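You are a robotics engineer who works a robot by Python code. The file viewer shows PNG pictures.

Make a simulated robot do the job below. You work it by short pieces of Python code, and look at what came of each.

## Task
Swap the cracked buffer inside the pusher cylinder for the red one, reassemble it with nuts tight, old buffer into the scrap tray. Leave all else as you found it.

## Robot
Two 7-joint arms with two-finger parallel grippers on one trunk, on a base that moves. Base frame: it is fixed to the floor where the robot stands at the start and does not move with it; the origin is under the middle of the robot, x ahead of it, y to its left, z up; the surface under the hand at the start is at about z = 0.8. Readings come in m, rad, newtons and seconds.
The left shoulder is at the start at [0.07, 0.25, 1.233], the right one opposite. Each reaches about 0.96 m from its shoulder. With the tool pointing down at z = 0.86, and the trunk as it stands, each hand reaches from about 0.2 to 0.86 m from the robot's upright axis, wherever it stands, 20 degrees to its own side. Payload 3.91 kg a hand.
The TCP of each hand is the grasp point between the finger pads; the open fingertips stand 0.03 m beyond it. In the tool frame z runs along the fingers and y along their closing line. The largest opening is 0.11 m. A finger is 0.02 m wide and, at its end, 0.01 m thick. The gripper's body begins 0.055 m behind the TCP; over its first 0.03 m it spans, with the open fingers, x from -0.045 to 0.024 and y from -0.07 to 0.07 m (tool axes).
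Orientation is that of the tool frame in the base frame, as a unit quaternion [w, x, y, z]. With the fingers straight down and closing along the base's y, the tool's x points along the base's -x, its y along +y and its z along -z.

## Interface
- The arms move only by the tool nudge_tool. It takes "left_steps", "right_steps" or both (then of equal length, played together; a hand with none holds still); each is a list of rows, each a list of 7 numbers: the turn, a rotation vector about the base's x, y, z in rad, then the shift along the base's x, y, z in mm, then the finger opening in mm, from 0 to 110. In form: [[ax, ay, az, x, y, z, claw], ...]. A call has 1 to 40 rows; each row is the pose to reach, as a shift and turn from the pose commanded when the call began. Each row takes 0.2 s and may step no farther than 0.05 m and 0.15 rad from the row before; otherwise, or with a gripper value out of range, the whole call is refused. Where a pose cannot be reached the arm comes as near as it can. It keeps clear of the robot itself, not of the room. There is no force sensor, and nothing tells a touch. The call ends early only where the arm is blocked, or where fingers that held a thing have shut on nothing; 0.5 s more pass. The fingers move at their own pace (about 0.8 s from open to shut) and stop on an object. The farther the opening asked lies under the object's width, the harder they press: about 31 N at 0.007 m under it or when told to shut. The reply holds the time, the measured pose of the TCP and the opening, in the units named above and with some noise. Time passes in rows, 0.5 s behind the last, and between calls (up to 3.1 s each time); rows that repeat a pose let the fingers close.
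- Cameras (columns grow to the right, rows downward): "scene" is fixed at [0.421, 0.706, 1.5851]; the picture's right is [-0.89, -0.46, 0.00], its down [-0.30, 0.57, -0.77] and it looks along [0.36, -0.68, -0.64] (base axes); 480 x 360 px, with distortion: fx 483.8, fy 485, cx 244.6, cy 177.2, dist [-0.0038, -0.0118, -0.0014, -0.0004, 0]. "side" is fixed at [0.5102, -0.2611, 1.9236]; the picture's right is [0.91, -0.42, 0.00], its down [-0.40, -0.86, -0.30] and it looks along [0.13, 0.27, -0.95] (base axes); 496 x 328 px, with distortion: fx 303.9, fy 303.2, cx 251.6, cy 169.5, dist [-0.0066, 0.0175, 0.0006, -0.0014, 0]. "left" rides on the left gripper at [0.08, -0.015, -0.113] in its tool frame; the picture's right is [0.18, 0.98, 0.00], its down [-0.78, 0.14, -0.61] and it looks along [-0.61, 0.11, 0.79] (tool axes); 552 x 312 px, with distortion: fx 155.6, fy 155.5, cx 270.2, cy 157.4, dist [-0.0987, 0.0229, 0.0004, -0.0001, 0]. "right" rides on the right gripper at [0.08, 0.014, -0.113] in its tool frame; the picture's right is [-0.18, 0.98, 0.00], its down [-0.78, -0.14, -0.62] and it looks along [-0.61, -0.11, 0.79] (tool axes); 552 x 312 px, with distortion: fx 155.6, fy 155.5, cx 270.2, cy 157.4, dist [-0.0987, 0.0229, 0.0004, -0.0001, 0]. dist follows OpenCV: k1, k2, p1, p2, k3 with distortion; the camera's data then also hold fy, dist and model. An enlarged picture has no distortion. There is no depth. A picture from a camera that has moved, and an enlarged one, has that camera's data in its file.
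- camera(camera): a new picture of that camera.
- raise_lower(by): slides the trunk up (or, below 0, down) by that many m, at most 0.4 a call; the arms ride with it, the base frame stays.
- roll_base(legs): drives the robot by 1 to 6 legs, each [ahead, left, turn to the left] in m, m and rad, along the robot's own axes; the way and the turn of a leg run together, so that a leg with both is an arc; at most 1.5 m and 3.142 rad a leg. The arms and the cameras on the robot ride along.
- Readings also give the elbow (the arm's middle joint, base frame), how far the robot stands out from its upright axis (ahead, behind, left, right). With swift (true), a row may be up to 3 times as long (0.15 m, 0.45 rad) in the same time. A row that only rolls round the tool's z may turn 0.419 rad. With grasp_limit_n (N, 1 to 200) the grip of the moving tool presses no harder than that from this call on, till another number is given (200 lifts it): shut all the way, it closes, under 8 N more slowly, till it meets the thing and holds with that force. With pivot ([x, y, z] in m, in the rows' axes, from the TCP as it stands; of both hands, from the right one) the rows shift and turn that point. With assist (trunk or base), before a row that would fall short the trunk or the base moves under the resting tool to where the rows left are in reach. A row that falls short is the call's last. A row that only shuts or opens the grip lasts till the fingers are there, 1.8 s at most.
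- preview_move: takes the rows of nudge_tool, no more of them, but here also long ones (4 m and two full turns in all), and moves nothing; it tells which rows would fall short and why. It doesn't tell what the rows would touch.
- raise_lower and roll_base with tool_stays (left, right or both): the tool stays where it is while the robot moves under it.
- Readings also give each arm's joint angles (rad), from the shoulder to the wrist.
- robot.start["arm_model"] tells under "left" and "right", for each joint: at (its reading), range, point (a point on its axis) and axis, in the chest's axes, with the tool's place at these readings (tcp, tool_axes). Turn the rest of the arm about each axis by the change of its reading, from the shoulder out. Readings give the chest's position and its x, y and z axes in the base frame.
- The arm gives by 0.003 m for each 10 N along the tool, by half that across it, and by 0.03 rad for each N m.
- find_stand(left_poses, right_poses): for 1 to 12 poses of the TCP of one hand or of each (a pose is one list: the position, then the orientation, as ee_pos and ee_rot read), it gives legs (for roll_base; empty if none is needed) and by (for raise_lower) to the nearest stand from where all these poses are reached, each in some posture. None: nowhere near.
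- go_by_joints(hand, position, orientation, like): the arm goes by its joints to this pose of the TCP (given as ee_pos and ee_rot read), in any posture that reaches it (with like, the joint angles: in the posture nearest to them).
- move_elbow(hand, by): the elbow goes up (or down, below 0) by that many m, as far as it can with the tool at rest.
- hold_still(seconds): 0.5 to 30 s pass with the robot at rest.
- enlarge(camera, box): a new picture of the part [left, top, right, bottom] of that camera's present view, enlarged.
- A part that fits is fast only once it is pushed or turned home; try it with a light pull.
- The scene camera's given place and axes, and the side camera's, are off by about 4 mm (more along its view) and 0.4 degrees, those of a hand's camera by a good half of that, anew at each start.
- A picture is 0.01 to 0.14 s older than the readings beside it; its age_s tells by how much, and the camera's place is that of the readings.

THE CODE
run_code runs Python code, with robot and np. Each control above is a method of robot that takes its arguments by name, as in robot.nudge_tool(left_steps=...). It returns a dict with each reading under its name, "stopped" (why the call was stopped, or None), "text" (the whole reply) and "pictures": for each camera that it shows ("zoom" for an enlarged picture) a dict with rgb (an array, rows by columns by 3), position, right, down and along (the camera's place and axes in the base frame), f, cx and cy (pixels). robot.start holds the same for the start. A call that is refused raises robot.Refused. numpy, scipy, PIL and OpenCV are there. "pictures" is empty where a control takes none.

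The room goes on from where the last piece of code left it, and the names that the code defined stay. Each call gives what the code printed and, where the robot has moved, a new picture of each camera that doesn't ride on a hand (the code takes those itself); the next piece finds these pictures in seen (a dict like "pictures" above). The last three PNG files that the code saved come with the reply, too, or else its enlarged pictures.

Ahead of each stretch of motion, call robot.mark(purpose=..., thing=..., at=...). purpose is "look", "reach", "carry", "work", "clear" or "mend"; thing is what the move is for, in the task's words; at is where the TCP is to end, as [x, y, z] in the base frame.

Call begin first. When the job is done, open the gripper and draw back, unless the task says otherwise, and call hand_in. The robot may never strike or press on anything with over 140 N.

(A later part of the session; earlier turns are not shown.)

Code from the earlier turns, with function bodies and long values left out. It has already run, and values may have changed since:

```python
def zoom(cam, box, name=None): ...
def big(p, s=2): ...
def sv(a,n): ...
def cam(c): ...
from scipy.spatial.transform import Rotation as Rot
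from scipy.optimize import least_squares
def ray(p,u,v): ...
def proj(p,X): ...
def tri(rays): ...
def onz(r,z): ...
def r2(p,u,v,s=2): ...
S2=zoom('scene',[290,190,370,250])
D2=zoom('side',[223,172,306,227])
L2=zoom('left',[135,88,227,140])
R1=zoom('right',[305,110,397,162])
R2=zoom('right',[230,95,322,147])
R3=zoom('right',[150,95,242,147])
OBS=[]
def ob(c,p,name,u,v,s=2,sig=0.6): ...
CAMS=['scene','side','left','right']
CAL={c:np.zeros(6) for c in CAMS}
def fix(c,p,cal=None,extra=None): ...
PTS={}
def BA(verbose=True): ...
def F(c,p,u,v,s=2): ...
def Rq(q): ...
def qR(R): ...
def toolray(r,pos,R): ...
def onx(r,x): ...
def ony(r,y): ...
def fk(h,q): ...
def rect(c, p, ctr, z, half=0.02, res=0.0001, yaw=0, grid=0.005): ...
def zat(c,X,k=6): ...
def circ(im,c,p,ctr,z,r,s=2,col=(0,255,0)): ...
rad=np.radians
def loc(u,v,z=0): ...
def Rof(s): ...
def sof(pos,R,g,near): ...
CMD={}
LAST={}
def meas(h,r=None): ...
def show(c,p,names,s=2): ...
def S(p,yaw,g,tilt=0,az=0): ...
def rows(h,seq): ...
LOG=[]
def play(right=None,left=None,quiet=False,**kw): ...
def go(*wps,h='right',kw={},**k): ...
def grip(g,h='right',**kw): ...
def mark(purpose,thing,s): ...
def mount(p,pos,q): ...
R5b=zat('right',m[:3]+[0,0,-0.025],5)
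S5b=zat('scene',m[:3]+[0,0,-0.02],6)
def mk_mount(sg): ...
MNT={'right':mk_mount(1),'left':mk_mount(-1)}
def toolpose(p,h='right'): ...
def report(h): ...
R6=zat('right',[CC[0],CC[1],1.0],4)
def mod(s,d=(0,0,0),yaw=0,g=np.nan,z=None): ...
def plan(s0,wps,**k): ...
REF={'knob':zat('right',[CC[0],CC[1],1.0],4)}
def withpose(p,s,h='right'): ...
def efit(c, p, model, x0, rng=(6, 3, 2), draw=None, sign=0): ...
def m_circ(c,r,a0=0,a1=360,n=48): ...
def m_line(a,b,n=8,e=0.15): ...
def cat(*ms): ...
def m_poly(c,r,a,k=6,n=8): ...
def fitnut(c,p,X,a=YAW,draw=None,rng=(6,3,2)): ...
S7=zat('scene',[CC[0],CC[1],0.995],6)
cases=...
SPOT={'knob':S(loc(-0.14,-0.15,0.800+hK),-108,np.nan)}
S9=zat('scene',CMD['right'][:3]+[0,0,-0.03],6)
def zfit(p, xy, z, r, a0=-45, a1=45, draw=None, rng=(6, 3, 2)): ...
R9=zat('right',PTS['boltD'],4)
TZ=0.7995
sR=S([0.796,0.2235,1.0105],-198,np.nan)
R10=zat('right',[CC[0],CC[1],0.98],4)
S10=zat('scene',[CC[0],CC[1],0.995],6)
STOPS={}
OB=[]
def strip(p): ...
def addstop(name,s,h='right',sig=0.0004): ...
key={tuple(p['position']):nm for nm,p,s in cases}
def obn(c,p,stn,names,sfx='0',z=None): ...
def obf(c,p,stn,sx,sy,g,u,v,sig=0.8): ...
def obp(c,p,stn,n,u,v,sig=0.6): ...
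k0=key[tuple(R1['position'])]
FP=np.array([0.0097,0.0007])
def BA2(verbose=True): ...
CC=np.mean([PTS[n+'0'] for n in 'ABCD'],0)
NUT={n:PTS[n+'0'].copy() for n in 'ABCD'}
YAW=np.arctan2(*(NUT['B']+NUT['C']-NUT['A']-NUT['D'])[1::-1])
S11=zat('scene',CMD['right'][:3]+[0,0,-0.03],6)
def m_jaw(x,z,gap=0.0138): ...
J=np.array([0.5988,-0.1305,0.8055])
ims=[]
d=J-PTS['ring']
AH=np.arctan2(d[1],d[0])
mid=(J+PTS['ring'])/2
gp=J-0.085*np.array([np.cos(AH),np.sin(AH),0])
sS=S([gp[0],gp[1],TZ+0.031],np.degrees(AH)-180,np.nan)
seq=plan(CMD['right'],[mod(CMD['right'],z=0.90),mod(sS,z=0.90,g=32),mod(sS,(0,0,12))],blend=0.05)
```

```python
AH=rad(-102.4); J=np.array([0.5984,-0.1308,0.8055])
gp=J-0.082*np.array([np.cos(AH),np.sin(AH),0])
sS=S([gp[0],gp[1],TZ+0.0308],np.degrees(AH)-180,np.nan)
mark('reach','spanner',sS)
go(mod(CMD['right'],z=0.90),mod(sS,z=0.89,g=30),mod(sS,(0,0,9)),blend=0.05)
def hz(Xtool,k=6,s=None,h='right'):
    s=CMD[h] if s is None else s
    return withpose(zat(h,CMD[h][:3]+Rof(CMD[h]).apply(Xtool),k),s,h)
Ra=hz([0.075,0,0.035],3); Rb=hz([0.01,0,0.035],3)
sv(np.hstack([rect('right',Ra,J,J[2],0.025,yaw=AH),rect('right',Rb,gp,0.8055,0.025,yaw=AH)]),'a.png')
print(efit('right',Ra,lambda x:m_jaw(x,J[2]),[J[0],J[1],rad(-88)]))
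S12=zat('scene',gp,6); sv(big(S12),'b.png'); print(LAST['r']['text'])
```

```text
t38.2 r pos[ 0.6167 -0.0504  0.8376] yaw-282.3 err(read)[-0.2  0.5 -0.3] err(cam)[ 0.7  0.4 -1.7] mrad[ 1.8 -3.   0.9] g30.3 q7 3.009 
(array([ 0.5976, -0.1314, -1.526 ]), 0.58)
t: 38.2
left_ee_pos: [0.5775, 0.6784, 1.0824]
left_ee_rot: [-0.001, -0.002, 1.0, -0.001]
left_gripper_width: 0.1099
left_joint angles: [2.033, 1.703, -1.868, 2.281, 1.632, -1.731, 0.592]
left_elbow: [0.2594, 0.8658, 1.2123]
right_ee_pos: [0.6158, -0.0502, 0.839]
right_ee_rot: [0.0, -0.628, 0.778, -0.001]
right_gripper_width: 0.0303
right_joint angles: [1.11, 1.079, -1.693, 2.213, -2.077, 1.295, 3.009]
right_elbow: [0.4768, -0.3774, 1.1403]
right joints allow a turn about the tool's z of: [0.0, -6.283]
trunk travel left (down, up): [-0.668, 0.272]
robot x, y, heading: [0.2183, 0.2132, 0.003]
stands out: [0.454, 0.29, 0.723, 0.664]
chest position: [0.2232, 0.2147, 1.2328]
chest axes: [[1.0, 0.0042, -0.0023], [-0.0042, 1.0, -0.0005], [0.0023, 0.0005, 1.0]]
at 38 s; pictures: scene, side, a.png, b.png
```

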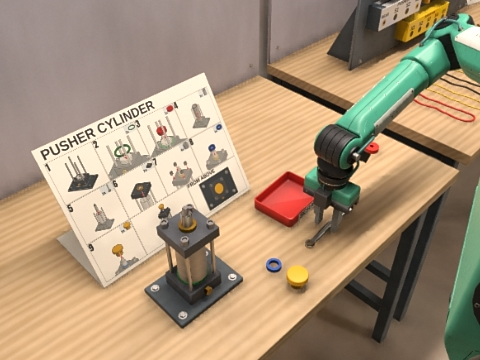

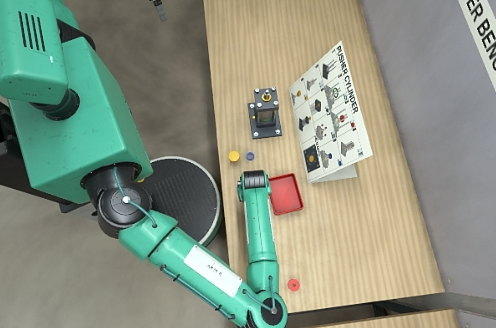

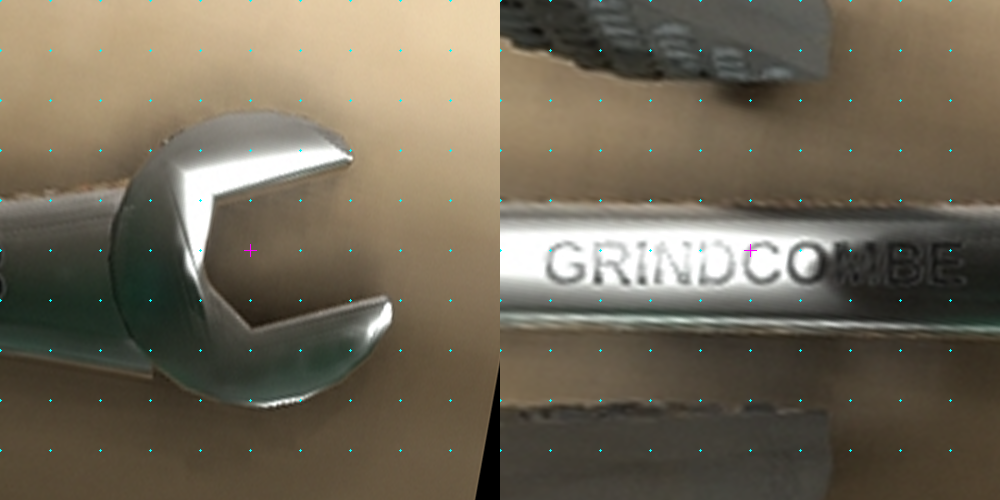

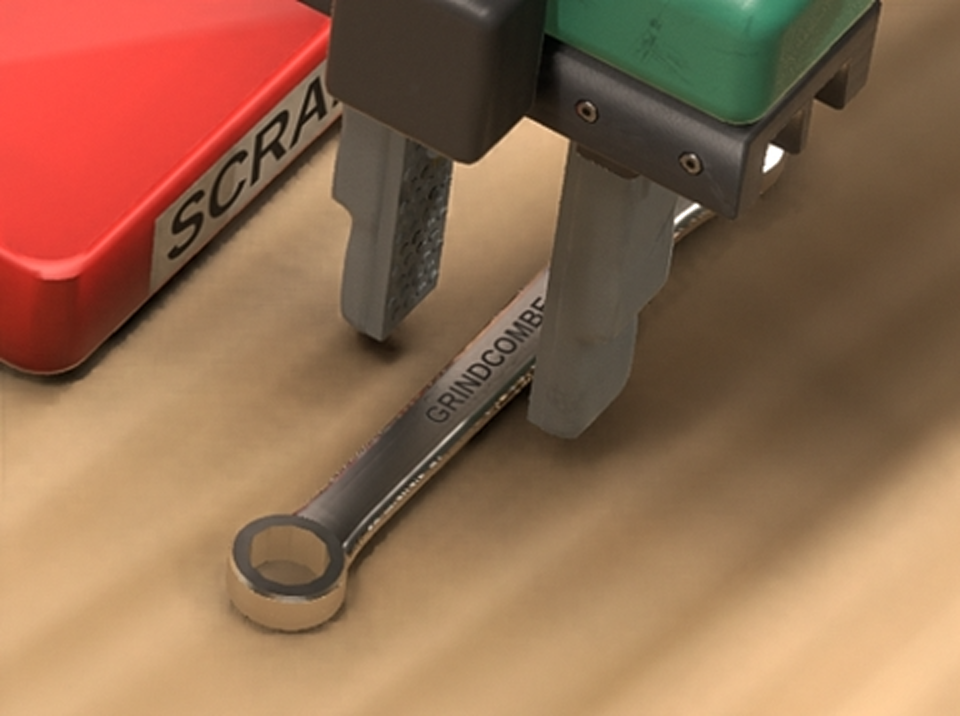

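```python
sS=mod(sS,(-1.3,0.3,0))
go(sS,v=5)
grip(0)
Rc=hz([0.075,0,0.025],3); Rd=hz([0.01,0,0.025],3)
sv(np.hstack([rect('right',Rc,J,J[2],0.025,yaw=AH),rect('right',Rd,sS,0.8055,0.025,yaw=AH)]),'a.png')
S13=zat('scene',gp,6); sv(big(S13),'b.png')
```

```text
t39.2 r pos[ 0.6152 -0.0509  0.8287] yaw-282.1 err(read)[ 0.2  0.7 -1.3] err(cam)[ 0.5 -0.5 -1.6] mrad[ 4.5 -1.4  0.5] g30.3 q7 3.011 
t39.8 r pos[ 0.6152 -0.0508  0.8286] yaw-282.2 err(read)[ 0.2  0.7 -1.3] err(cam)[ 0.5 -0.4 -1.7] mrad[ 4.3 -1.8  0.7] g12.7 q7 3.011
at 40 s; pictures: scene, side, a.png, b.png
```

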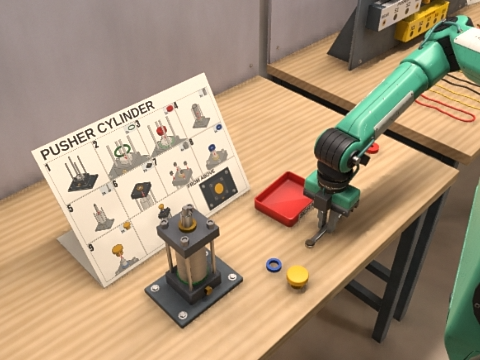

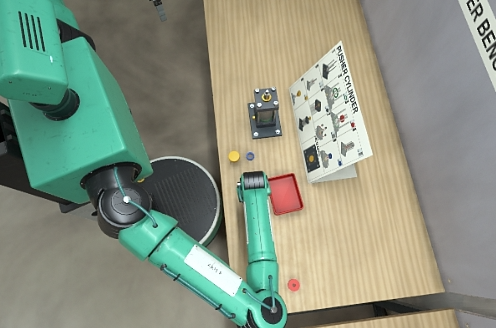

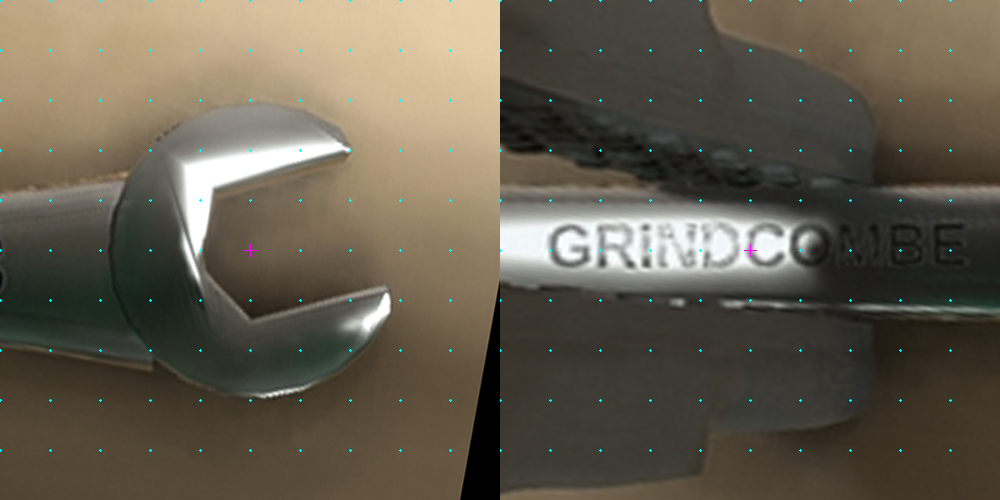

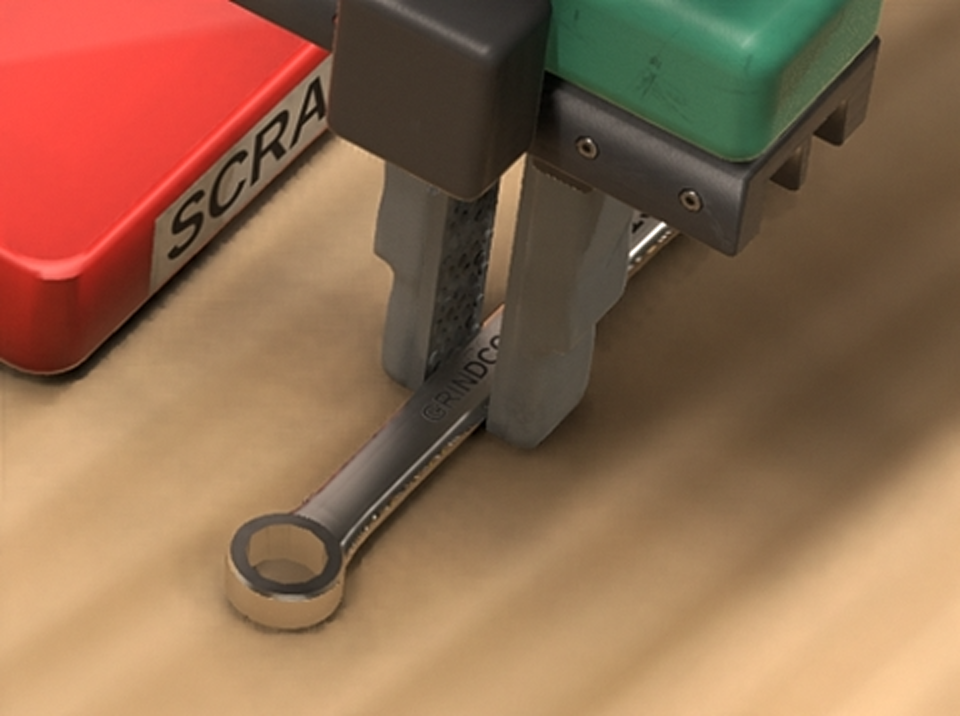

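```python
ID=S([0,0,0],-180,0)   # hand at the origin: x = tool x, y = -tool y, z up
def m_jaw2(x,z,gap=0.0136):
    c=np.array([x[0],x[1],z]); d=np.array([np.cos(x[2]),np.sin(x[2]),0]); n=np.array([-d[1],d[0],0]); a=np.degrees(x[2]); o=c-d*0.002
    return cat(m_line(c+n*gap/2-d*.0039,c+n*gap/2+d*.010,20,.08),m_line(c-n*gap/2-d*.0039,c-n*gap/2+d*.010,20,.08),m_line(c+n*gap/2-d*.0039,c-d*.0078,8,.2),m_line(c-n*gap/2-d*.0039,c-d*.0078,8,.2),m_circ(o,0.0145,a+40,a+110,16),m_circ(o,0.0145,a-110,a-40,16))
JZ=-0.0248; JT=np.array([0.0838,0.0018,rad(14.2)])
def jawfit(p,draw=None,rng=(5,3,2)):
    best=None
    for dy in (0,1,-1,2,-2,3,-3):
        x,ql=efit('right',withpose(p,ID),lambda x:m_jaw2(x,JZ),JT+[0,dy*1e-3,dy/84],rng=rng)
        if best is None or ql>best[1]: best=(x,ql)
        if ql>0.75: break
    return efit('right',withpose(p,ID),lambda x:m_jaw2(x,JZ),best[0],rng=(2,),draw=draw)
x,ql=jawfit(Rc); print(x[:2]*1000,np.degrees(x[2]),ql); JT=x
def span(n,ang,back=0,dz=0,lat=0):
    # hand pose with the jaws' axis at ang (deg, base), seat `back` mm short of nut n
    a=rad(ang); al=a-JT[2]; seat=NUT[n][:2]-back/1000*np.array([np.cos(a),np.sin(a)])+lat/1000*np.array([-np.sin(a),np.cos(a)])
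    p=seat-np.array([[np.cos(al),-np.sin(al)],[np.sin(al),np.cos(al)]])@JT[:2]
    return S([p[0],p[1],1.0050+dz/1000],np.degrees(al)-180,np.nan)
def jawlook(n,a=None,name='a.png'):
    s=CMD['right']; p=hz([0.085,-0.002,0.025],3.2); im=big(p)
    x,ql=jawfit(p,im); y,qn=fitnut('right',p,NUT[n],a=YAW if a is None else rad(a),draw=im,rng=(8,3,2))
    al=s[3]+np.pi; seat=s[:2]+np.array([[np.cos(al),-np.sin(al)],[np.sin(al),np.cos(al)]])@x[:2]; aj=al+x[2]
    d=y[:2]-seat; lon=d@[np.cos(aj),np.sin(aj)]*1000; lat=d@[-np.sin(aj),np.cos(aj)]*1000; da=(np.degrees(y[2]-aj)+30)%60-30
    print(f'jaw in hand {x[:2]*1000} {np.degrees(x[2]):.1f} q{ql}; nut {n} ang {np.degrees(y[2]):.1f} off {np.round((y[:2]-NUT[n][:2])*1000,2)} q{qn}; nut from seat: ahead {lon:.2f} left {lat:.2f} turn {da:.1f}')
    sv(im,name); return x,lon,lat,da
mark('carry','spanner to the far left nut',span('B',-78.1))
go((mod(sS,(0,0,20)),15),mod(sS,z=1.09),span('B',-78.1,30,75),span('B',-78.1,20,20),(span('B',-78.1,16.5),8),blend=0.15)
res=jawlook('B')
sv(big(zat('scene',NUT['B'],5)),'b.png')
```

```text
[84.2961  2.0091] 14.672460564541211 0.56
t42.0 r pos[ 0.6245 -0.034   1.0465] yaw-281.7 err(read)[-205.9 -378.3   39.5] err(cam)[-205.1 -377.    41.5] mrad[-155.7   -1.3   -2.3] g12.7 q7 3.012 
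jaw in hand [84.2961  2.0091] 14.7 q0.0; nut B ang 3.4 off [ 3.71 -2.17] q0.15; nut from seat: ahead 19.39 left 3.18 turn 21.5
at 42 s; pictures: scene, side, a.png, b.png
```

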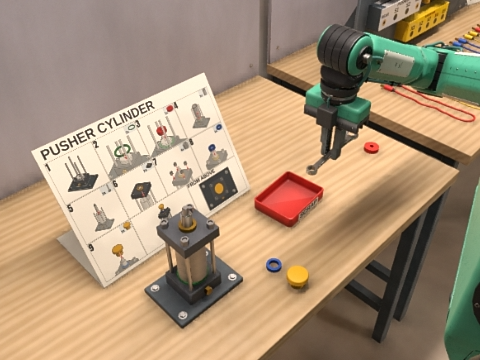

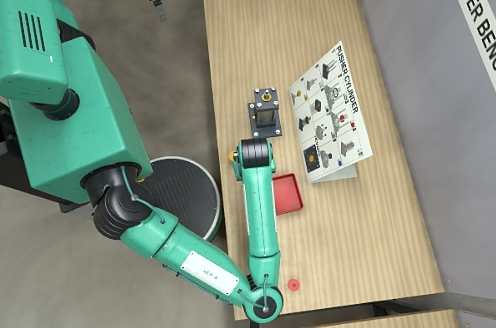

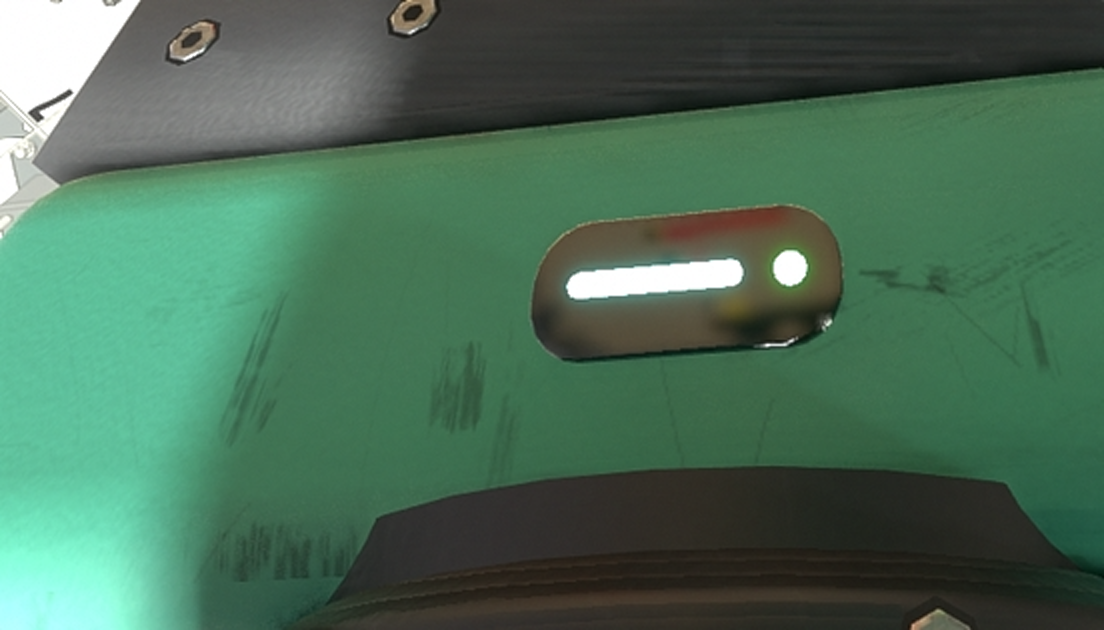

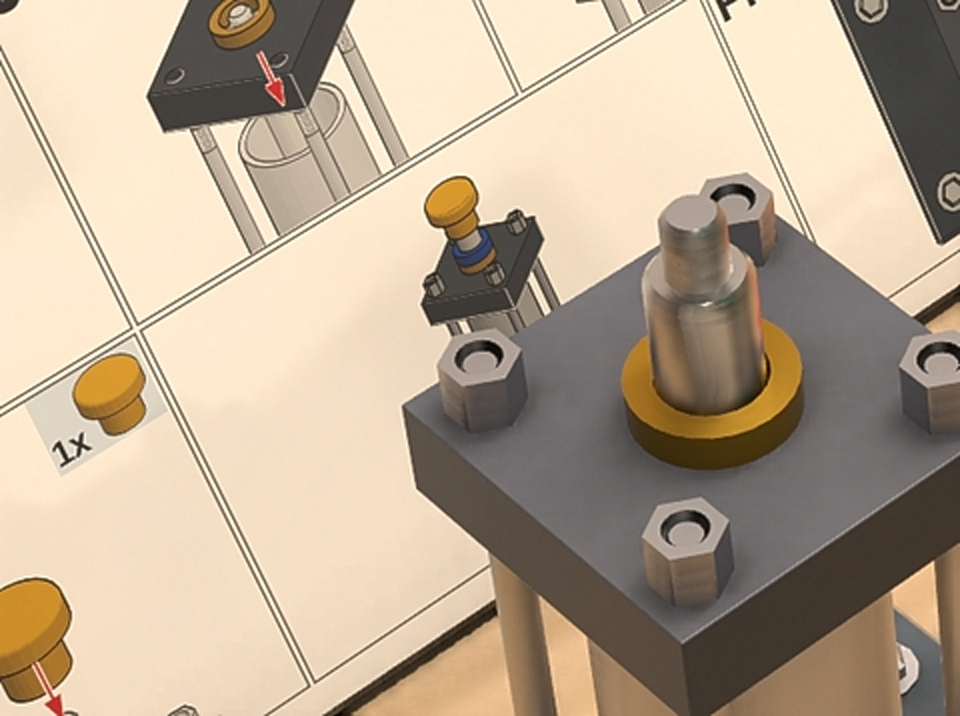

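```python
print(LAST['r']['text']); print([k for k in LAST['r']])
seq=plan(mod(sS,g=0),[(mod(sS,(0,0,20)),15),mod(sS,z=1.09),span('B',-78.1,30,75),span('B',-78.1,20,20),(span('B',-78.1,16.5),8)],blend=0.15)
for i,s in enumerate(seq[:12]): print(i+1,s[:3],np.degrees(s[3]))
```

```text
t: 42.0
left_ee_pos: [0.5773, 0.6783, 1.0825]
left_ee_rot: [-0.001, -0.002, 1.0, -0.001]
left_gripper_width: 0.1099
left_joint angles: [2.032, 1.705, -1.868, 2.281, 1.632, -1.73, 0.592]
left_elbow: [0.2594, 0.8658, 1.2123]
right_ee_pos: [0.6236, -0.0354, 1.0445]
right_ee_rot: [0.001, -0.632, 0.775, 0.0]
right_gripper_width: 0.0127
right_joint angles: [0.859, 0.927, -0.738, 2.368, -1.712, 2.009, 3.012]
right_elbow: [0.4927, -0.347, 1.0796]
right hand out of reach, approached as far as the arm can: row 8 (row 8: joint 6, 7 at its end (1 is at the shoulder); short by 0.03 m and 0.0 rad)
right joints allow a turn about the tool's z of: [0.0, -5.934]
trunk travel left (down, up): [-0.668, 0.272]
robot x, y, heading: [0.2183, 0.2132, 0.003]
stands out: [0.461, 0.29, 0.723, 0.643]
chest position: [0.2231, 0.2147, 1.2331]
chest axes: [[1.0, 0.004, -0.0022], [-0.004, 1.0, -0.0005], [0.0022, 0.0005, 1.0]]
['stopped', 'text', 't', 'left_ee_pos', 'left_ee_rot', 'left_gripper_width', 'left_joint angles', 'left_elbow', 'right_ee_pos', 'right_ee_rot', 'right_gripper_width', 'right_joint angles', 'right_elbow', 'right hand out of reach, approached as far as the arm can', "right joints allow a turn about the tool's z of", 'trunk travel left (down, up)', 'robot x, y, heading', 'stands out', 'chest position', 'chest axes', 'pictures']
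1 [ 0.6147 -0.0504  0.8368] -282.4
2 [ 0.6147 -0.0504  0.8549] -282.40000000000003
3 [ 0.6147 -0.0504  0.8856] -282.4
4 [ 0.6147 -0.0504  0.9241] -282.4
5 [ 0.6147 -0.0504  0.9627] -282.4
6 [ 0.6158 -0.0484  1.0011] -282.35126964825963
7 [ 0.6212 -0.038   1.0377] -282.10700137105596
8 [ 0.6326 -0.0161  1.0668] -281.58779570465254
9 [0.6487 0.0148 1.0828] -280.8565000839305
10 [0.6664 0.0486 1.0874] -280.0547780901417
11 [0.6842 0.0828 1.0867] -279.24543684623796
12 [0.702  0.117  1.0859] -278.43612675689894
at 42 s; pictures: none, as the robot has not moved
```

```python
def play(right=None,left=None,quiet=False,**kw):
    seqs={h:list(s) for h,s in (('right',right),('left',left)) if s is not None}
    n=max(len(s) for s in seqs.values())
    for h in seqs: seqs[h]+= [seqs[h][-1]]*(n-len(seqs[h]))
    for i in range(0,n,40):
        args={h+'_steps':rows(h,s[i:i+40]) for h,s in seqs.items()}
        if n>2 and 'pivot' not in kw:
            t=robot.preview_move(**args)['text']
            if 'every row is in reach' not in t: raise RuntimeError('preview: '+t)
        r=robot.nudge_tool(**args,**kw); LAST['r']=r; LAST['seq']={h:s[i:i+40] for h,s in seqs.items()}
        for h,s in seqs.items(): CMD[h]=s[i:i+40][-1].copy(); LOG.append((h,CMD[h].copy(),meas(h)))
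        if r['stopped'] or 'out of reach' in r['text'] or any(np.linalg.norm((meas(h)-CMD[h])[:3])>0.015 for h in seqs):
            print(r['text']); raise RuntimeError('stopped: '+str(r['stopped']))
    if not quiet:
        for h in seqs: report(h)
    return r
CMD['right']=S([0.6243,-0.0345,1.0462],-281.65,0)
go(span('B',-78.1,30,90),span('B',-78.1,20,20),(span('B',-78.1,17,1),8),blend=0.06)
res=jawlook('B')
sv(big(zat('scene',NUT['B'],5)),'b.png')
```

```text
Traceback (most recent call last):
  File "code35", line 19, in <module>
    go(span('B',-78.1,30,90),span('B',-78.1,20,20),(span('B',-78.1,17,1),8),blend=0.06)
    ~~^^^^^^^^^^^^^^^^^^^^^^^^^^^^^^^^^^^^^^^^^^^^^^^^^^^^^^^^^^^^^^^^^^^^^^^^^^^^^^^^^
  File "code16", line 64, in go
    def go(*wps,h='right',kw={},**k): return play(**{h:plan(CMD[h],wps,**k)},**kw)
                                             ~~~~^^^^^^^^^^^^^^^^^^^^^^^^^^^^^^^^^
  File "code35", line 10, in play
    if 'every row is in reach' not in t: raise RuntimeError('preview: '+t)
                                         ^^^^^^^^^^^^^^^^^^^^^^^^^^^^^^^^^
RuntimeError: preview: right hand would fall short: row 2, 3, 4, 5, 6, 7, 8, 9, 10, 11, 12 (row 2: joint 6, 7 at its end (1 is at the shoulder); short by 0.02 m and 0.0 rad; another posture of the arm reaches the last pose; with assist the robot looks for a place from which the rows are in reach)
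at 42 s; pictures: scene, side
```

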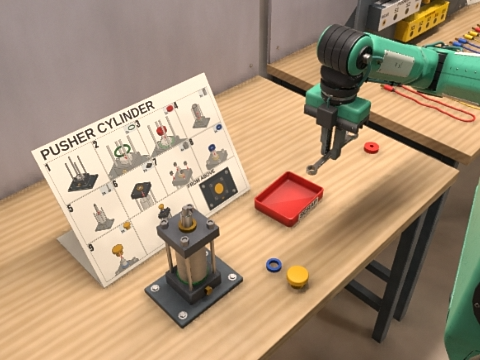

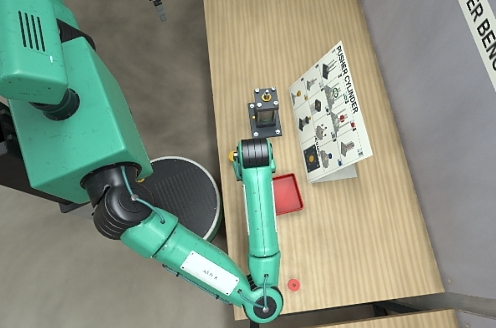

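```python
mark('carry','spanner to the near right nut',span('D',-18.1))
go(span('D',-18.1,32,35),(span('D',-18.1,18,1.5),12),blend=0.06)
res=jawlook('D')
sv(big(zat('scene',NUT['D'],5)),'b.png'); print(LAST['r']['right_elbow'],LAST['r']['right_joint angles'])
```

```text
t45.6 r pos[0.6691 0.2554 1.005 ] yaw-212.6 err(read)[ 0.1  0.6 -2.1] err(cam)[ 0.4  0.4 -1.5] mrad[ 3.2  1.4 -2.3] g12.7 q7 2.232 
jaw in hand [84.1003  1.9611] 15.3 q0.56; nut D ang -18.3 off [-0.46 -1.36] q0.5; nut from seat: ahead 18.17 left -1.64 turn -0.9
[0.6798, -0.1157, 1.1684] [1.398, 0.258, -1.494, 1.929, -1.721, 1.655, 2.232]
at 46 s; pictures: scene, side, a.png, b.png
```

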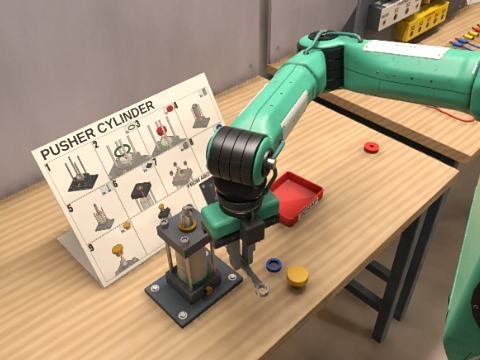

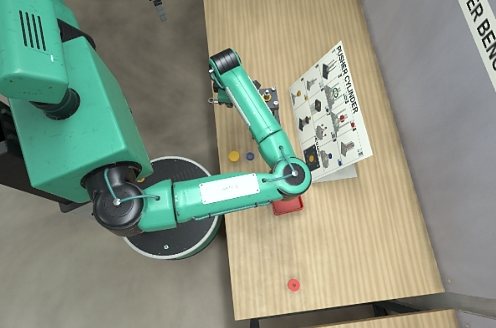

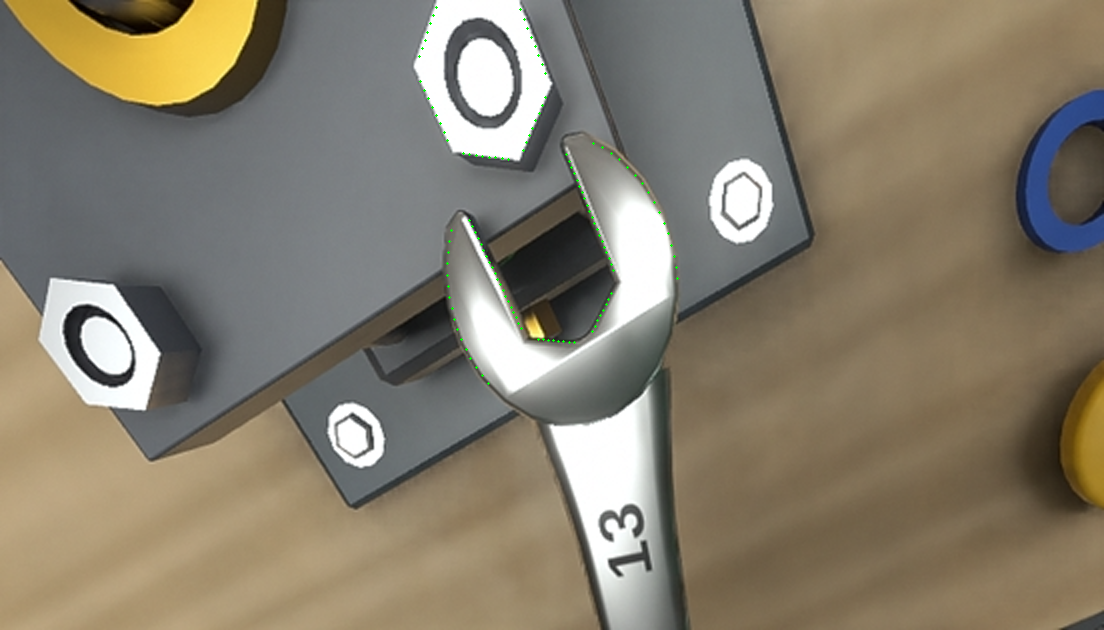

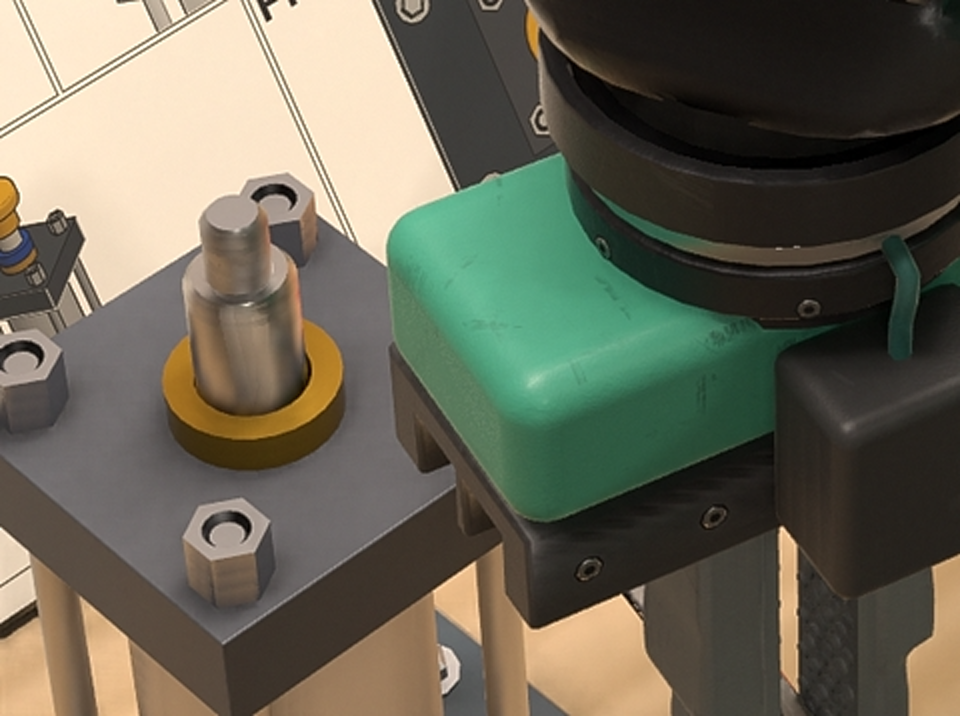

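```python
def pnp(obs,s=None,h='right'):
    # obs: (picture, X, uv at 1x); returns true pose minus commanded
    s=CMD[h] if s is None else s
    def res(e): return np.r_[np.concatenate([(proj(fix(h,withpose(p,s+np.r_[e,0],h)),X)[0]-uv)/0.5 for p,X,uv in obs]),e/np.r_[.002,.002,.002,.005,.0015,.0015]]
    o=least_squares(res,np.zeros(6),x_scale=1e-3); print('pnp',np.round(o.x*1000,2),'rms',round(float(np.sqrt(np.mean(o.fun[:-6]**2))),2)); return o.x
def nutobs(p,n,a=None):
    x,ql=fitnut('right',p,NUT[n],a=YAW if a is None else rad(a),rng=(8,3,2)); return (p,NUT[n],proj(fix('right',p),[x[0],x[1],NUT[n][2]])[0])
u1=lambda u,v: np.array([u+.5,v+.5])/2-.5
p=hz([0.085,-0.002,0.025],3.2)
e=pnp([nutobs(p,'A'),nutobs(p,'D'),(p,PTS['boltA'],u1(351,435)),(p,PTS['boltD'],u1(743,200)),(p,PTS['capA'],u1(151,461))])
q=withpose(p,ID); im=rect('right',q,[JT[0],JT[1]],JZ,0.02,0.00005,yaw=JT[2]); sv(im,'a.png')
```

```text
pnp [ 0.67  1.09 -1.53  4.03  0.93 -0.3 ] rms 1.14
at 46 s; pictures: a.png
```

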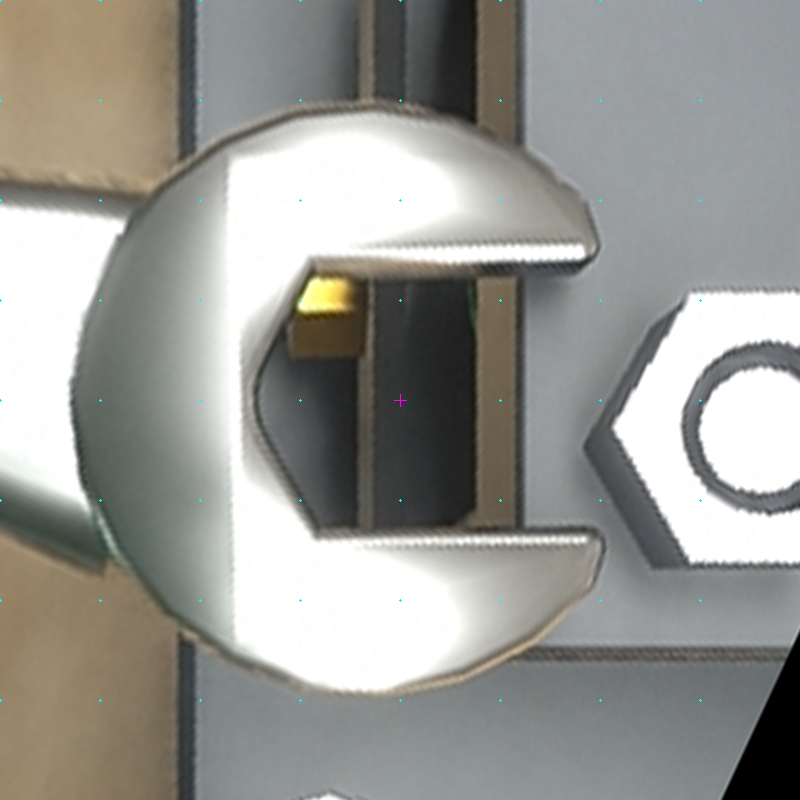

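```python
CMD['right'][:4]+=e[:4]
JT=np.array([0.08423,0.00225,rad(14.7)])
def jawlook(n,a=None,name='a.png',extra=True):
    s=CMD['right']; p=hz([0.085,-0.002,0.025],4)
    x,ql=jawfit(p); y,qn=fitnut('right',p,NUT[n],a=YAW if a is None else rad(a),rng=(10,3,2))
    al=s[3]+np.pi; seat=s[:2]+np.array([[np.cos(al),-np.sin(al)],[np.sin(al),np.cos(al)]])@JT[:2]; aj=al+JT[2]
    d=y[:2]-seat; lon=d@[np.cos(aj),np.sin(aj)]*1000; lat=d@[-np.sin(aj),np.cos(aj)]*1000; da=(np.degrees(y[2]-aj)+30)%60-30
    print(f'jaw fit {np.round(x[:2]*1000,2)} {np.degrees(x[2]):.1f} q{ql}; nut {n} ang {np.degrees(y[2]):.1f} off {np.round((y[:2]-NUT[n][:2])*1000,2)} q{qn}; nut from seat: ahead {lon:.2f} left {lat:.2f} turn {da:.1f}')
    im=rect('right',withpose(p,ID),JT[:2]+0.004*np.array([np.cos(JT[2]),np.sin(JT[2])]),JZ,0.022,0.00008,yaw=JT[2],grid=0)
    for dv in (-6.65,6.65): im[int(round(275+dv/0.08)),::6]=(255,0,0)
    if name: sv(im,name)
    LAST['jim']=im; LAST['jp']=p
    return lon,lat,da
mark('work','near right nut: loosen it with the spanner',span('D',42))
go(span('D',-18.1,14.8,0.3),v=3)
lon,lat,da=jawlook('D')
```

```text
t46.3 r pos[0.6715 0.2534 1.0045] yaw-213.2 err(read)[-1.5 -0.6 -1. ] err(cam)[-0.1 -0.4 -0.8] mrad[-6.4  1.   0.2] g12.6 q7 2.234 
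jaw fit [84.22  2.54] 19.5 q0.33; nut D ang -18.1 off [0.94 0.08] q0.73; nut from seat: ahead 15.67 left 0.37 turn -0.0
at 46 s; pictures: scene, side, a.png
```

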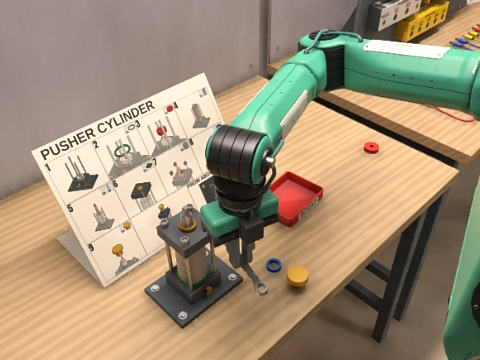

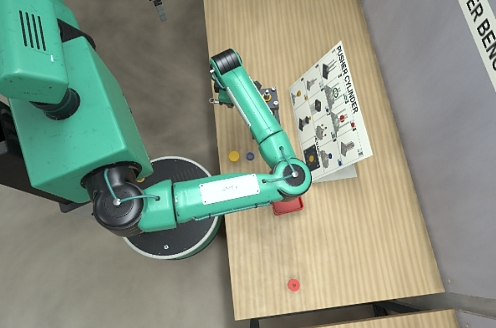

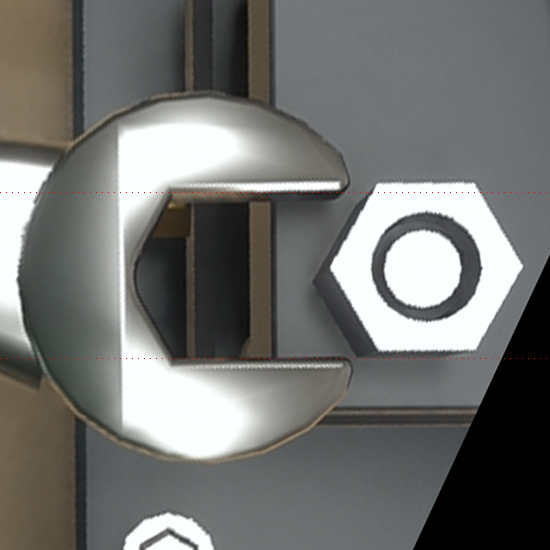

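```python
go(span('D',-18.1,13.5,0.3,0.35),span('D',-18.1,9,0.3,0.35),v=2.5,blend=0)
lon,lat,da=jawlook('D'); im1=LAST['jim']
if lon<11.5:
    go(span('D',-18.1,-0.2,0.3,0.35+lat*0.5),v=4); lon,lat,da=jawlook('D')
    sv(np.hstack([im1,LAST['jim']]),'a.png')
```

```text
t47.2 r pos[0.6774 0.252  1.0045] yaw-213.1 err(read)[-0.2 -1.  -1.4] err(cam)[ 0.1 -0.3 -0.8] mrad[-5.4  1.3  0.3] g12.6 q7 2.218 
jaw fit [84.14  1.97] 17.5 q0.4; nut D ang -17.7 off [0.73 0.04] q0.52; nut from seat: ahead 9.68 left -0.08 turn 0.4
t48.0 r pos[0.6854 0.2496 1.0041] yaw-213.1 err(read)[-0.2 -0.1 -2.8] err(cam)[-0.5  0.2 -1.2] mrad[-5.   0.4  2.2] g12.7 q7 2.192 
jaw fit [85.21  2.54] 14.3 q0.47; nut D ang -17.9 off [ 1.02 -0.35] q0.5; nut from seat: ahead 0.88 left -0.32 turn 0.2
at 48 s; pictures: scene, side, a.png
```

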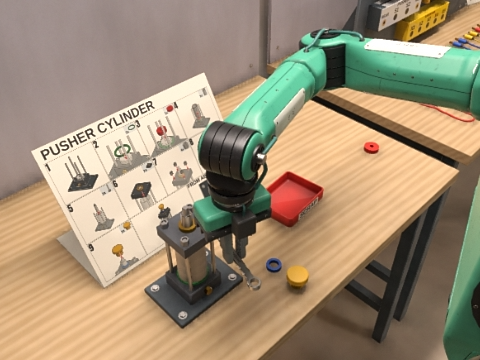

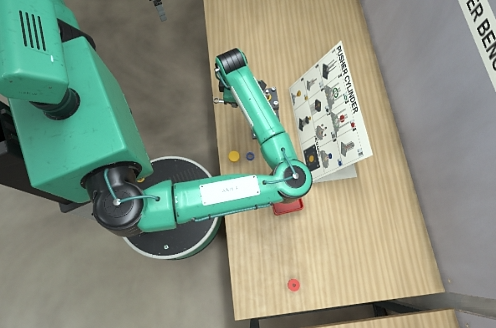

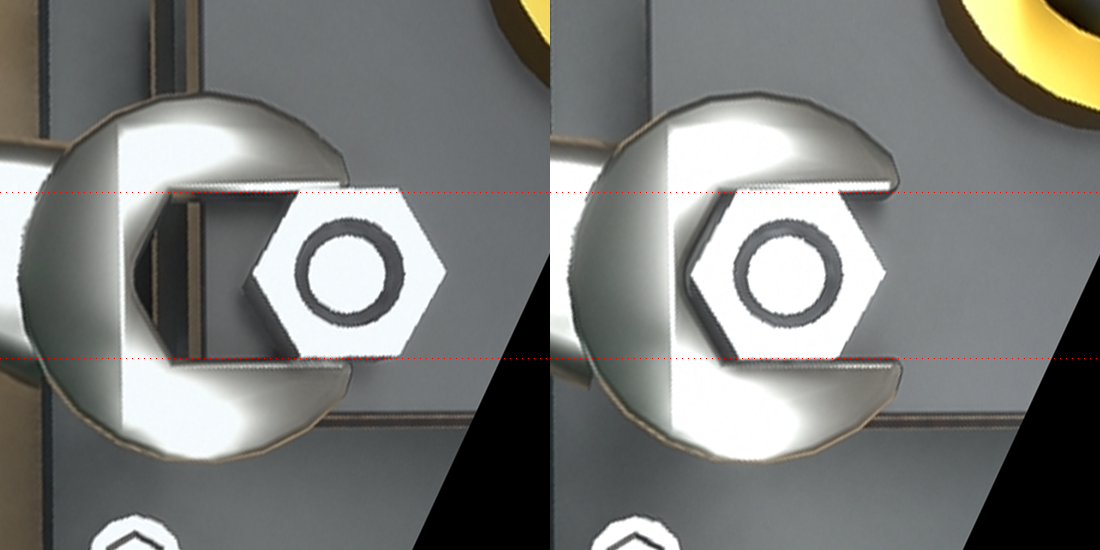

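```python
def arc(n,a0,a1,back=-0.2,dz=0.3,step=4):
    k=max(2,int(np.ceil(abs(a1-a0)/step))); t=np.linspace(0,1,k+1)[1:]; t=0.5*t+0.5*(3*t*t-2*t**3)
    return [mod(span(n,a0+(a1-a0)*x,back,dz),g=0) for x in t]
def lag(n):
    s=CMD['right']; al=s[3]+np.pi; t=np.array([np.sin(al),-np.cos(al)])  # the hand's way when turning anticlockwise
    print('   hand lag mm (cam, read)',round((LAST['right'][:2]-s[:2])@t*1000,1),round((meas('right')[:2]-s[:2])@t*1000,1))
ims=[]
play(right=arc('D',-18.1,-8.1,step=2.5)); lag('D'); jawlook('D',-12); ims.append(LAST['jim'])
sv(np.hstack(ims),'a.png'); sv(big(hz([0.04,0,0.025],2)),'b.png')
```

```text
t49.5 r pos[0.6785 0.2354 1.0045] yaw-203.1 err(read)[-1.   0.7 -1.6] err(cam)[-0.9 -0.6 -0.8] mrad[-5.   1.5  5.2] g12.7 q7 2.025 
   hand lag mm (cam, read) 0.9 -0.3
jaw fit [84.99  1.77] 15.1 q0.39; nut D ang -11.5 off [ 0.93 -0.64] q0.5; nut from seat: ahead 0.81 left -0.50 turn -3.4
at 49 s; pictures: scene, side, a.png, b.png
```

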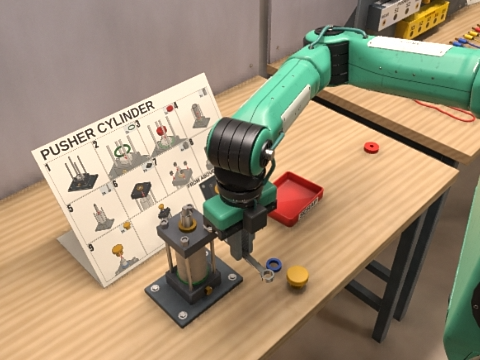

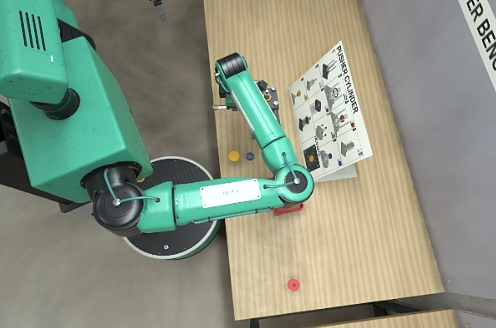

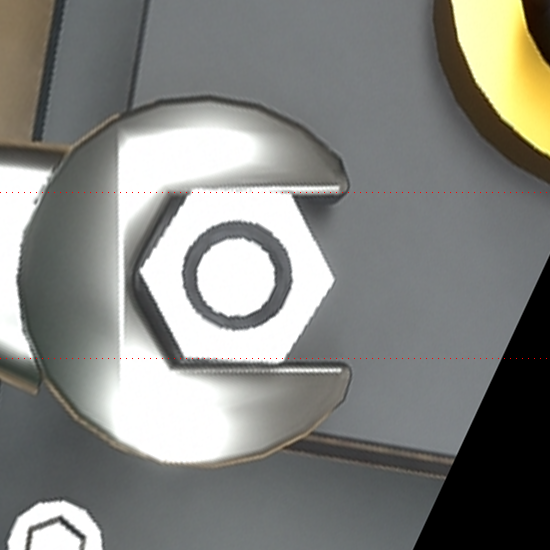

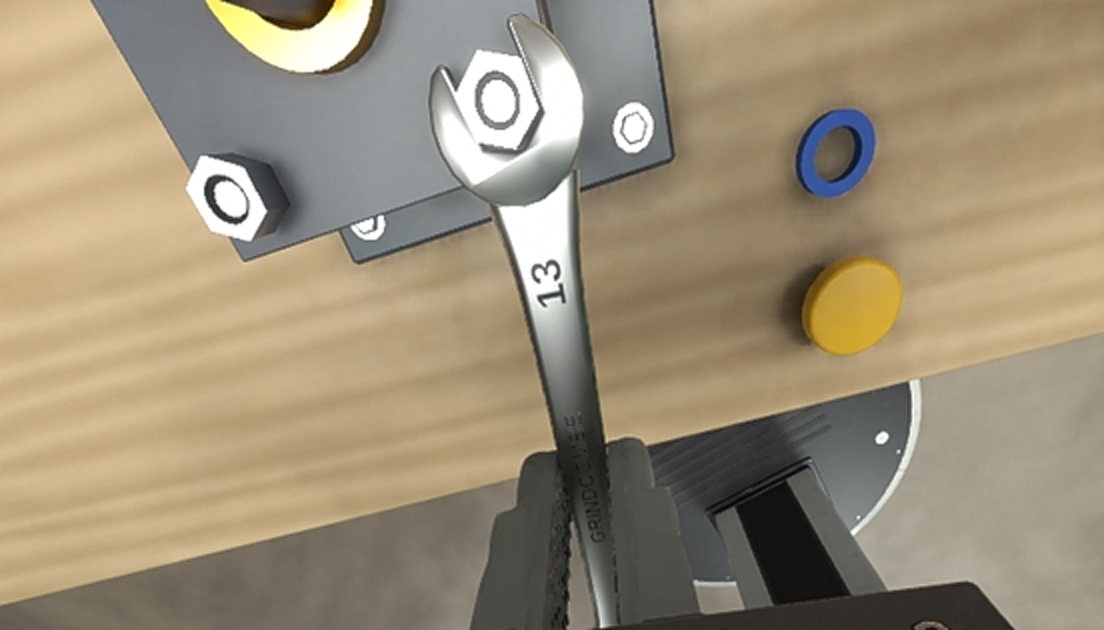

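```python
play(right=arc('D',-8.1,45,step=6)); lag('D'); jawlook('D',42); ims=[LAST['jim']]
mark('carry','spanner to the far right nut',span('C',41.9))
go((span('D',43,8,0.3),5),(span('D',42,28,1),14),(span('C',41.9,32,1),25),(span('C',41.9,15.3,0.3),8),blend=0.012)
lon,lat,da=jawlook('C'); ims.append(LAST['jim'])
sv(np.hstack(ims),'a.png'); sv(big(zat('scene',CC,5)),'b.png')
```

```text
t51.6 r pos[0.686  0.1597 1.003 ] yaw-150.1 err(read)[-2.8 -1.  -1.8] err(cam)[-0.2 -1.4 -2.3] mrad[-6.8  0.2  3.7] g12.7 q7 1.012 
   hand lag mm (cam, read) 1.1 -0.5
jaw fit [83.68  2.2 ] 13.7 q0.52; nut D ang 42.9 off [0.7  0.57] q0.48; nut from seat: ahead 0.69 left -0.09 turn -2.1
t53.4 r pos[0.7273 0.1373 1.0049] yaw-153.0 err(read)[-2.6 -0.2 -0.9] err(cam)[-0.2  0.6 -0.4] mrad[-3.6 -0.5  2.1] g12.7 q7 0.934 
jaw fit [84.02  1.5 ] 14.2 q0.6; nut C ang -17.6 off [ 0.57 -0.45] q0.56; nut from seat: ahead 15.42 left -0.71 turn 0.5
at 53 s; pictures: scene, side, a.png, b.png
```

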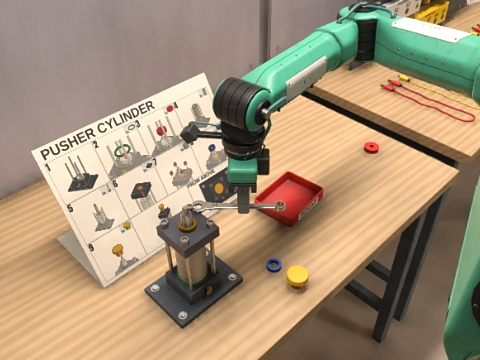

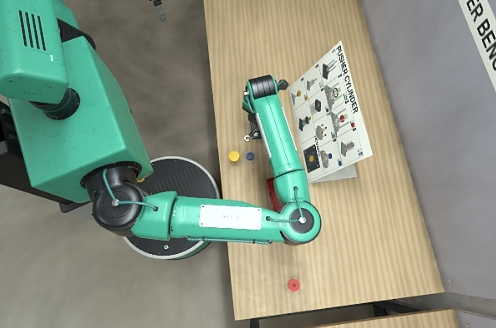

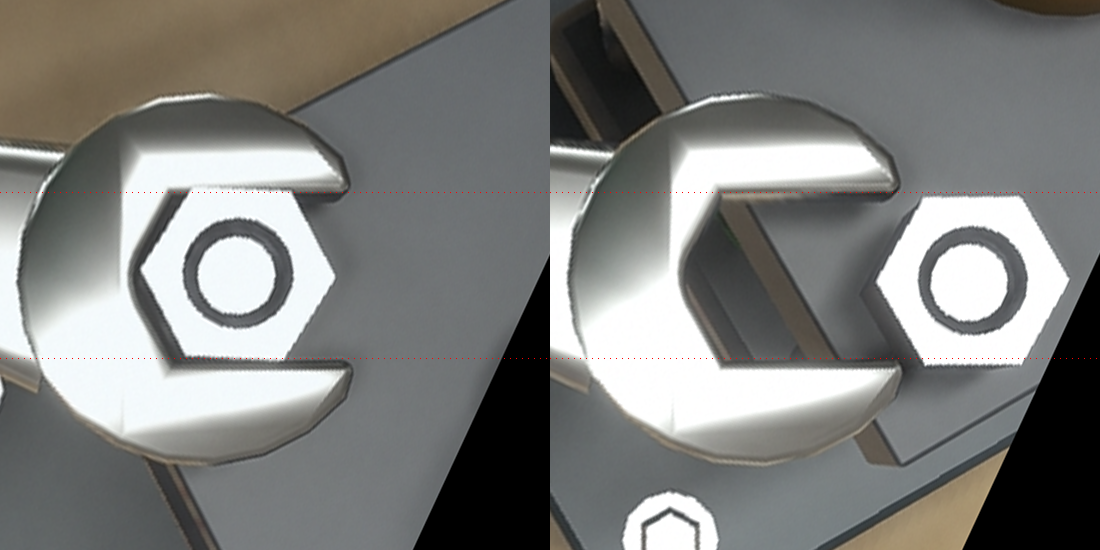

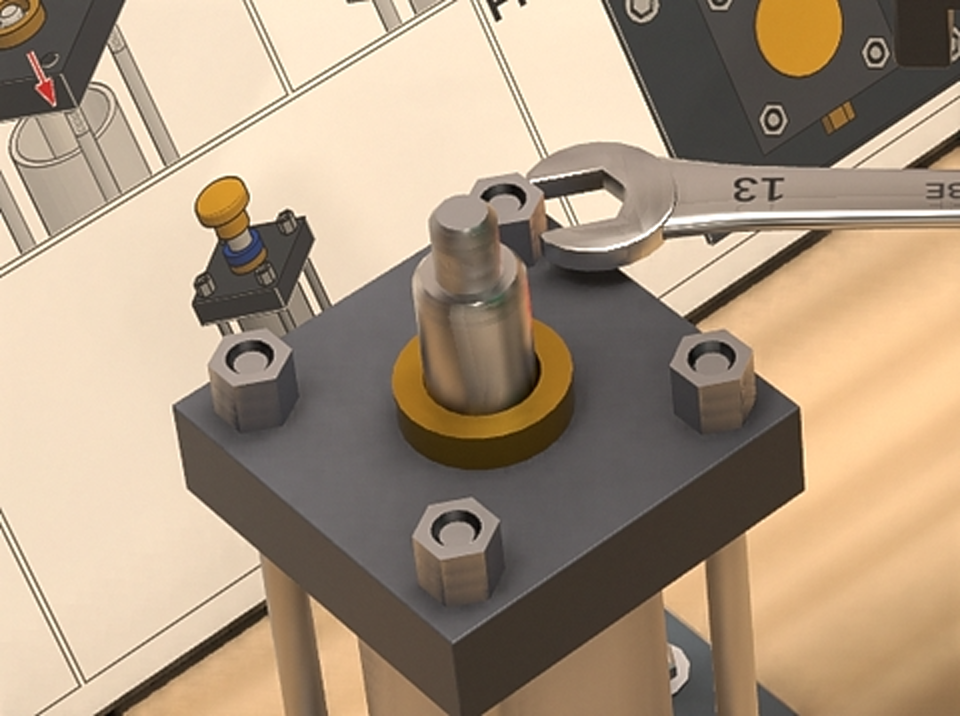

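```python
def seat(n,ang,lon,lat,back0,bias=-0.3,a=None):
    c=lat-bias; ex=lon-back0
    go(span(n,ang,14.2-ex,0.3,c),span(n,ang,9.7-ex,0.3,c),v=2.5,blend=0)
    lon2,lat2,da=jawlook(n,a)
    if lon2>11.3: raise RuntimeError('jaws did not pass the corners')
    go(span(n,ang,0.6-ex,0.3,c+0.5*(lat2-bias)),v=4)
    return jawlook(n,a)
mark('work','far right nut: loosen it with the spanner',span('C',95))
seat('C',41.9,lon,lat,15.3); ims=[LAST['jim']]
play(right=arc('C',41.9,90,step=5)); lag('C'); jawlook('C',88); ims.append(LAST['jim'])
mark('carry','spanner to the near left nut',span('A',-18.1))
go((span('C',88,8,0.3),5),(span('C',88,20,3),14),span('C',80,25,60),span('A',-10,35,60),(span('A',-18.1,28,2),25),(span('A',-18.1,15.3,0.3),8),blend=0.03)
lon,lat,da=jawlook('A'); ims.append(LAST['jim'])
sv(np.hstack(ims),'a.png')
```

```text
t54.5 r pos[0.7322 0.1414 1.0047] yaw-153.1 err(read)[-1.5 -0.4 -2.1] err(cam)[ 0.2  1.2 -0.6] mrad[-5.9  0.4  1.4] g12.7 q7 0.927 
jaw fit [84.01  1.53] 14.1 q0.43; nut C ang -17.8 off [0.84 0.27] q0.48; nut from seat: ahead 10.39 left 0.05 turn 0.3
t55.3 r pos[0.7374 0.1476 1.0027] yaw-153.3 err(read)[-0.5  0.1 -1.8] err(cam)[-1.3  1.1 -2.6] mrad[-9.6 -1.   0.2] g12.7 q7 0.923 
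jaw fit [85.26  2.49] 15.0 q0.72; nut C ang -17.3 off [ 0.47 -0.14] q0.5; nut from seat: ahead 0.74 left -0.18 turn 0.8
t57.7 r pos[0.793  0.1049 1.0037] yaw-105.0 err(read)[-0.5 -1.5 -0.7] err(cam)[-0.6 -0.7 -1.6] mrad[-4.4 -2.9  3.4] g12.7 q7 -0.106 
   hand lag mm (cam, read) -0.4 -0.1
jaw fit [84.37  1.96] 14.6 q0.42; nut C ang 87.0 off [0.63 1.02] q0.33; nut from seat: ahead 0.82 left -0.63 turn -3.0
t61.8 r pos[0.6888 0.3102 1.0039] yaw-212.8 err(read)[-0.7 -0.  -0.3] err(cam)[-0.4  1.2 -1.4] mrad[0.7 2.7 2.5] g12.7 q7 2.21 
jaw fit [84.39  2.14] 12.4 q0.52; nut A ang -18.1 off [ 0.01 -1.11] q0.54; nut from seat: ahead 15.66 left -1.05 turn 0.0
at 62 s; pictures: scene, side, a.png
```

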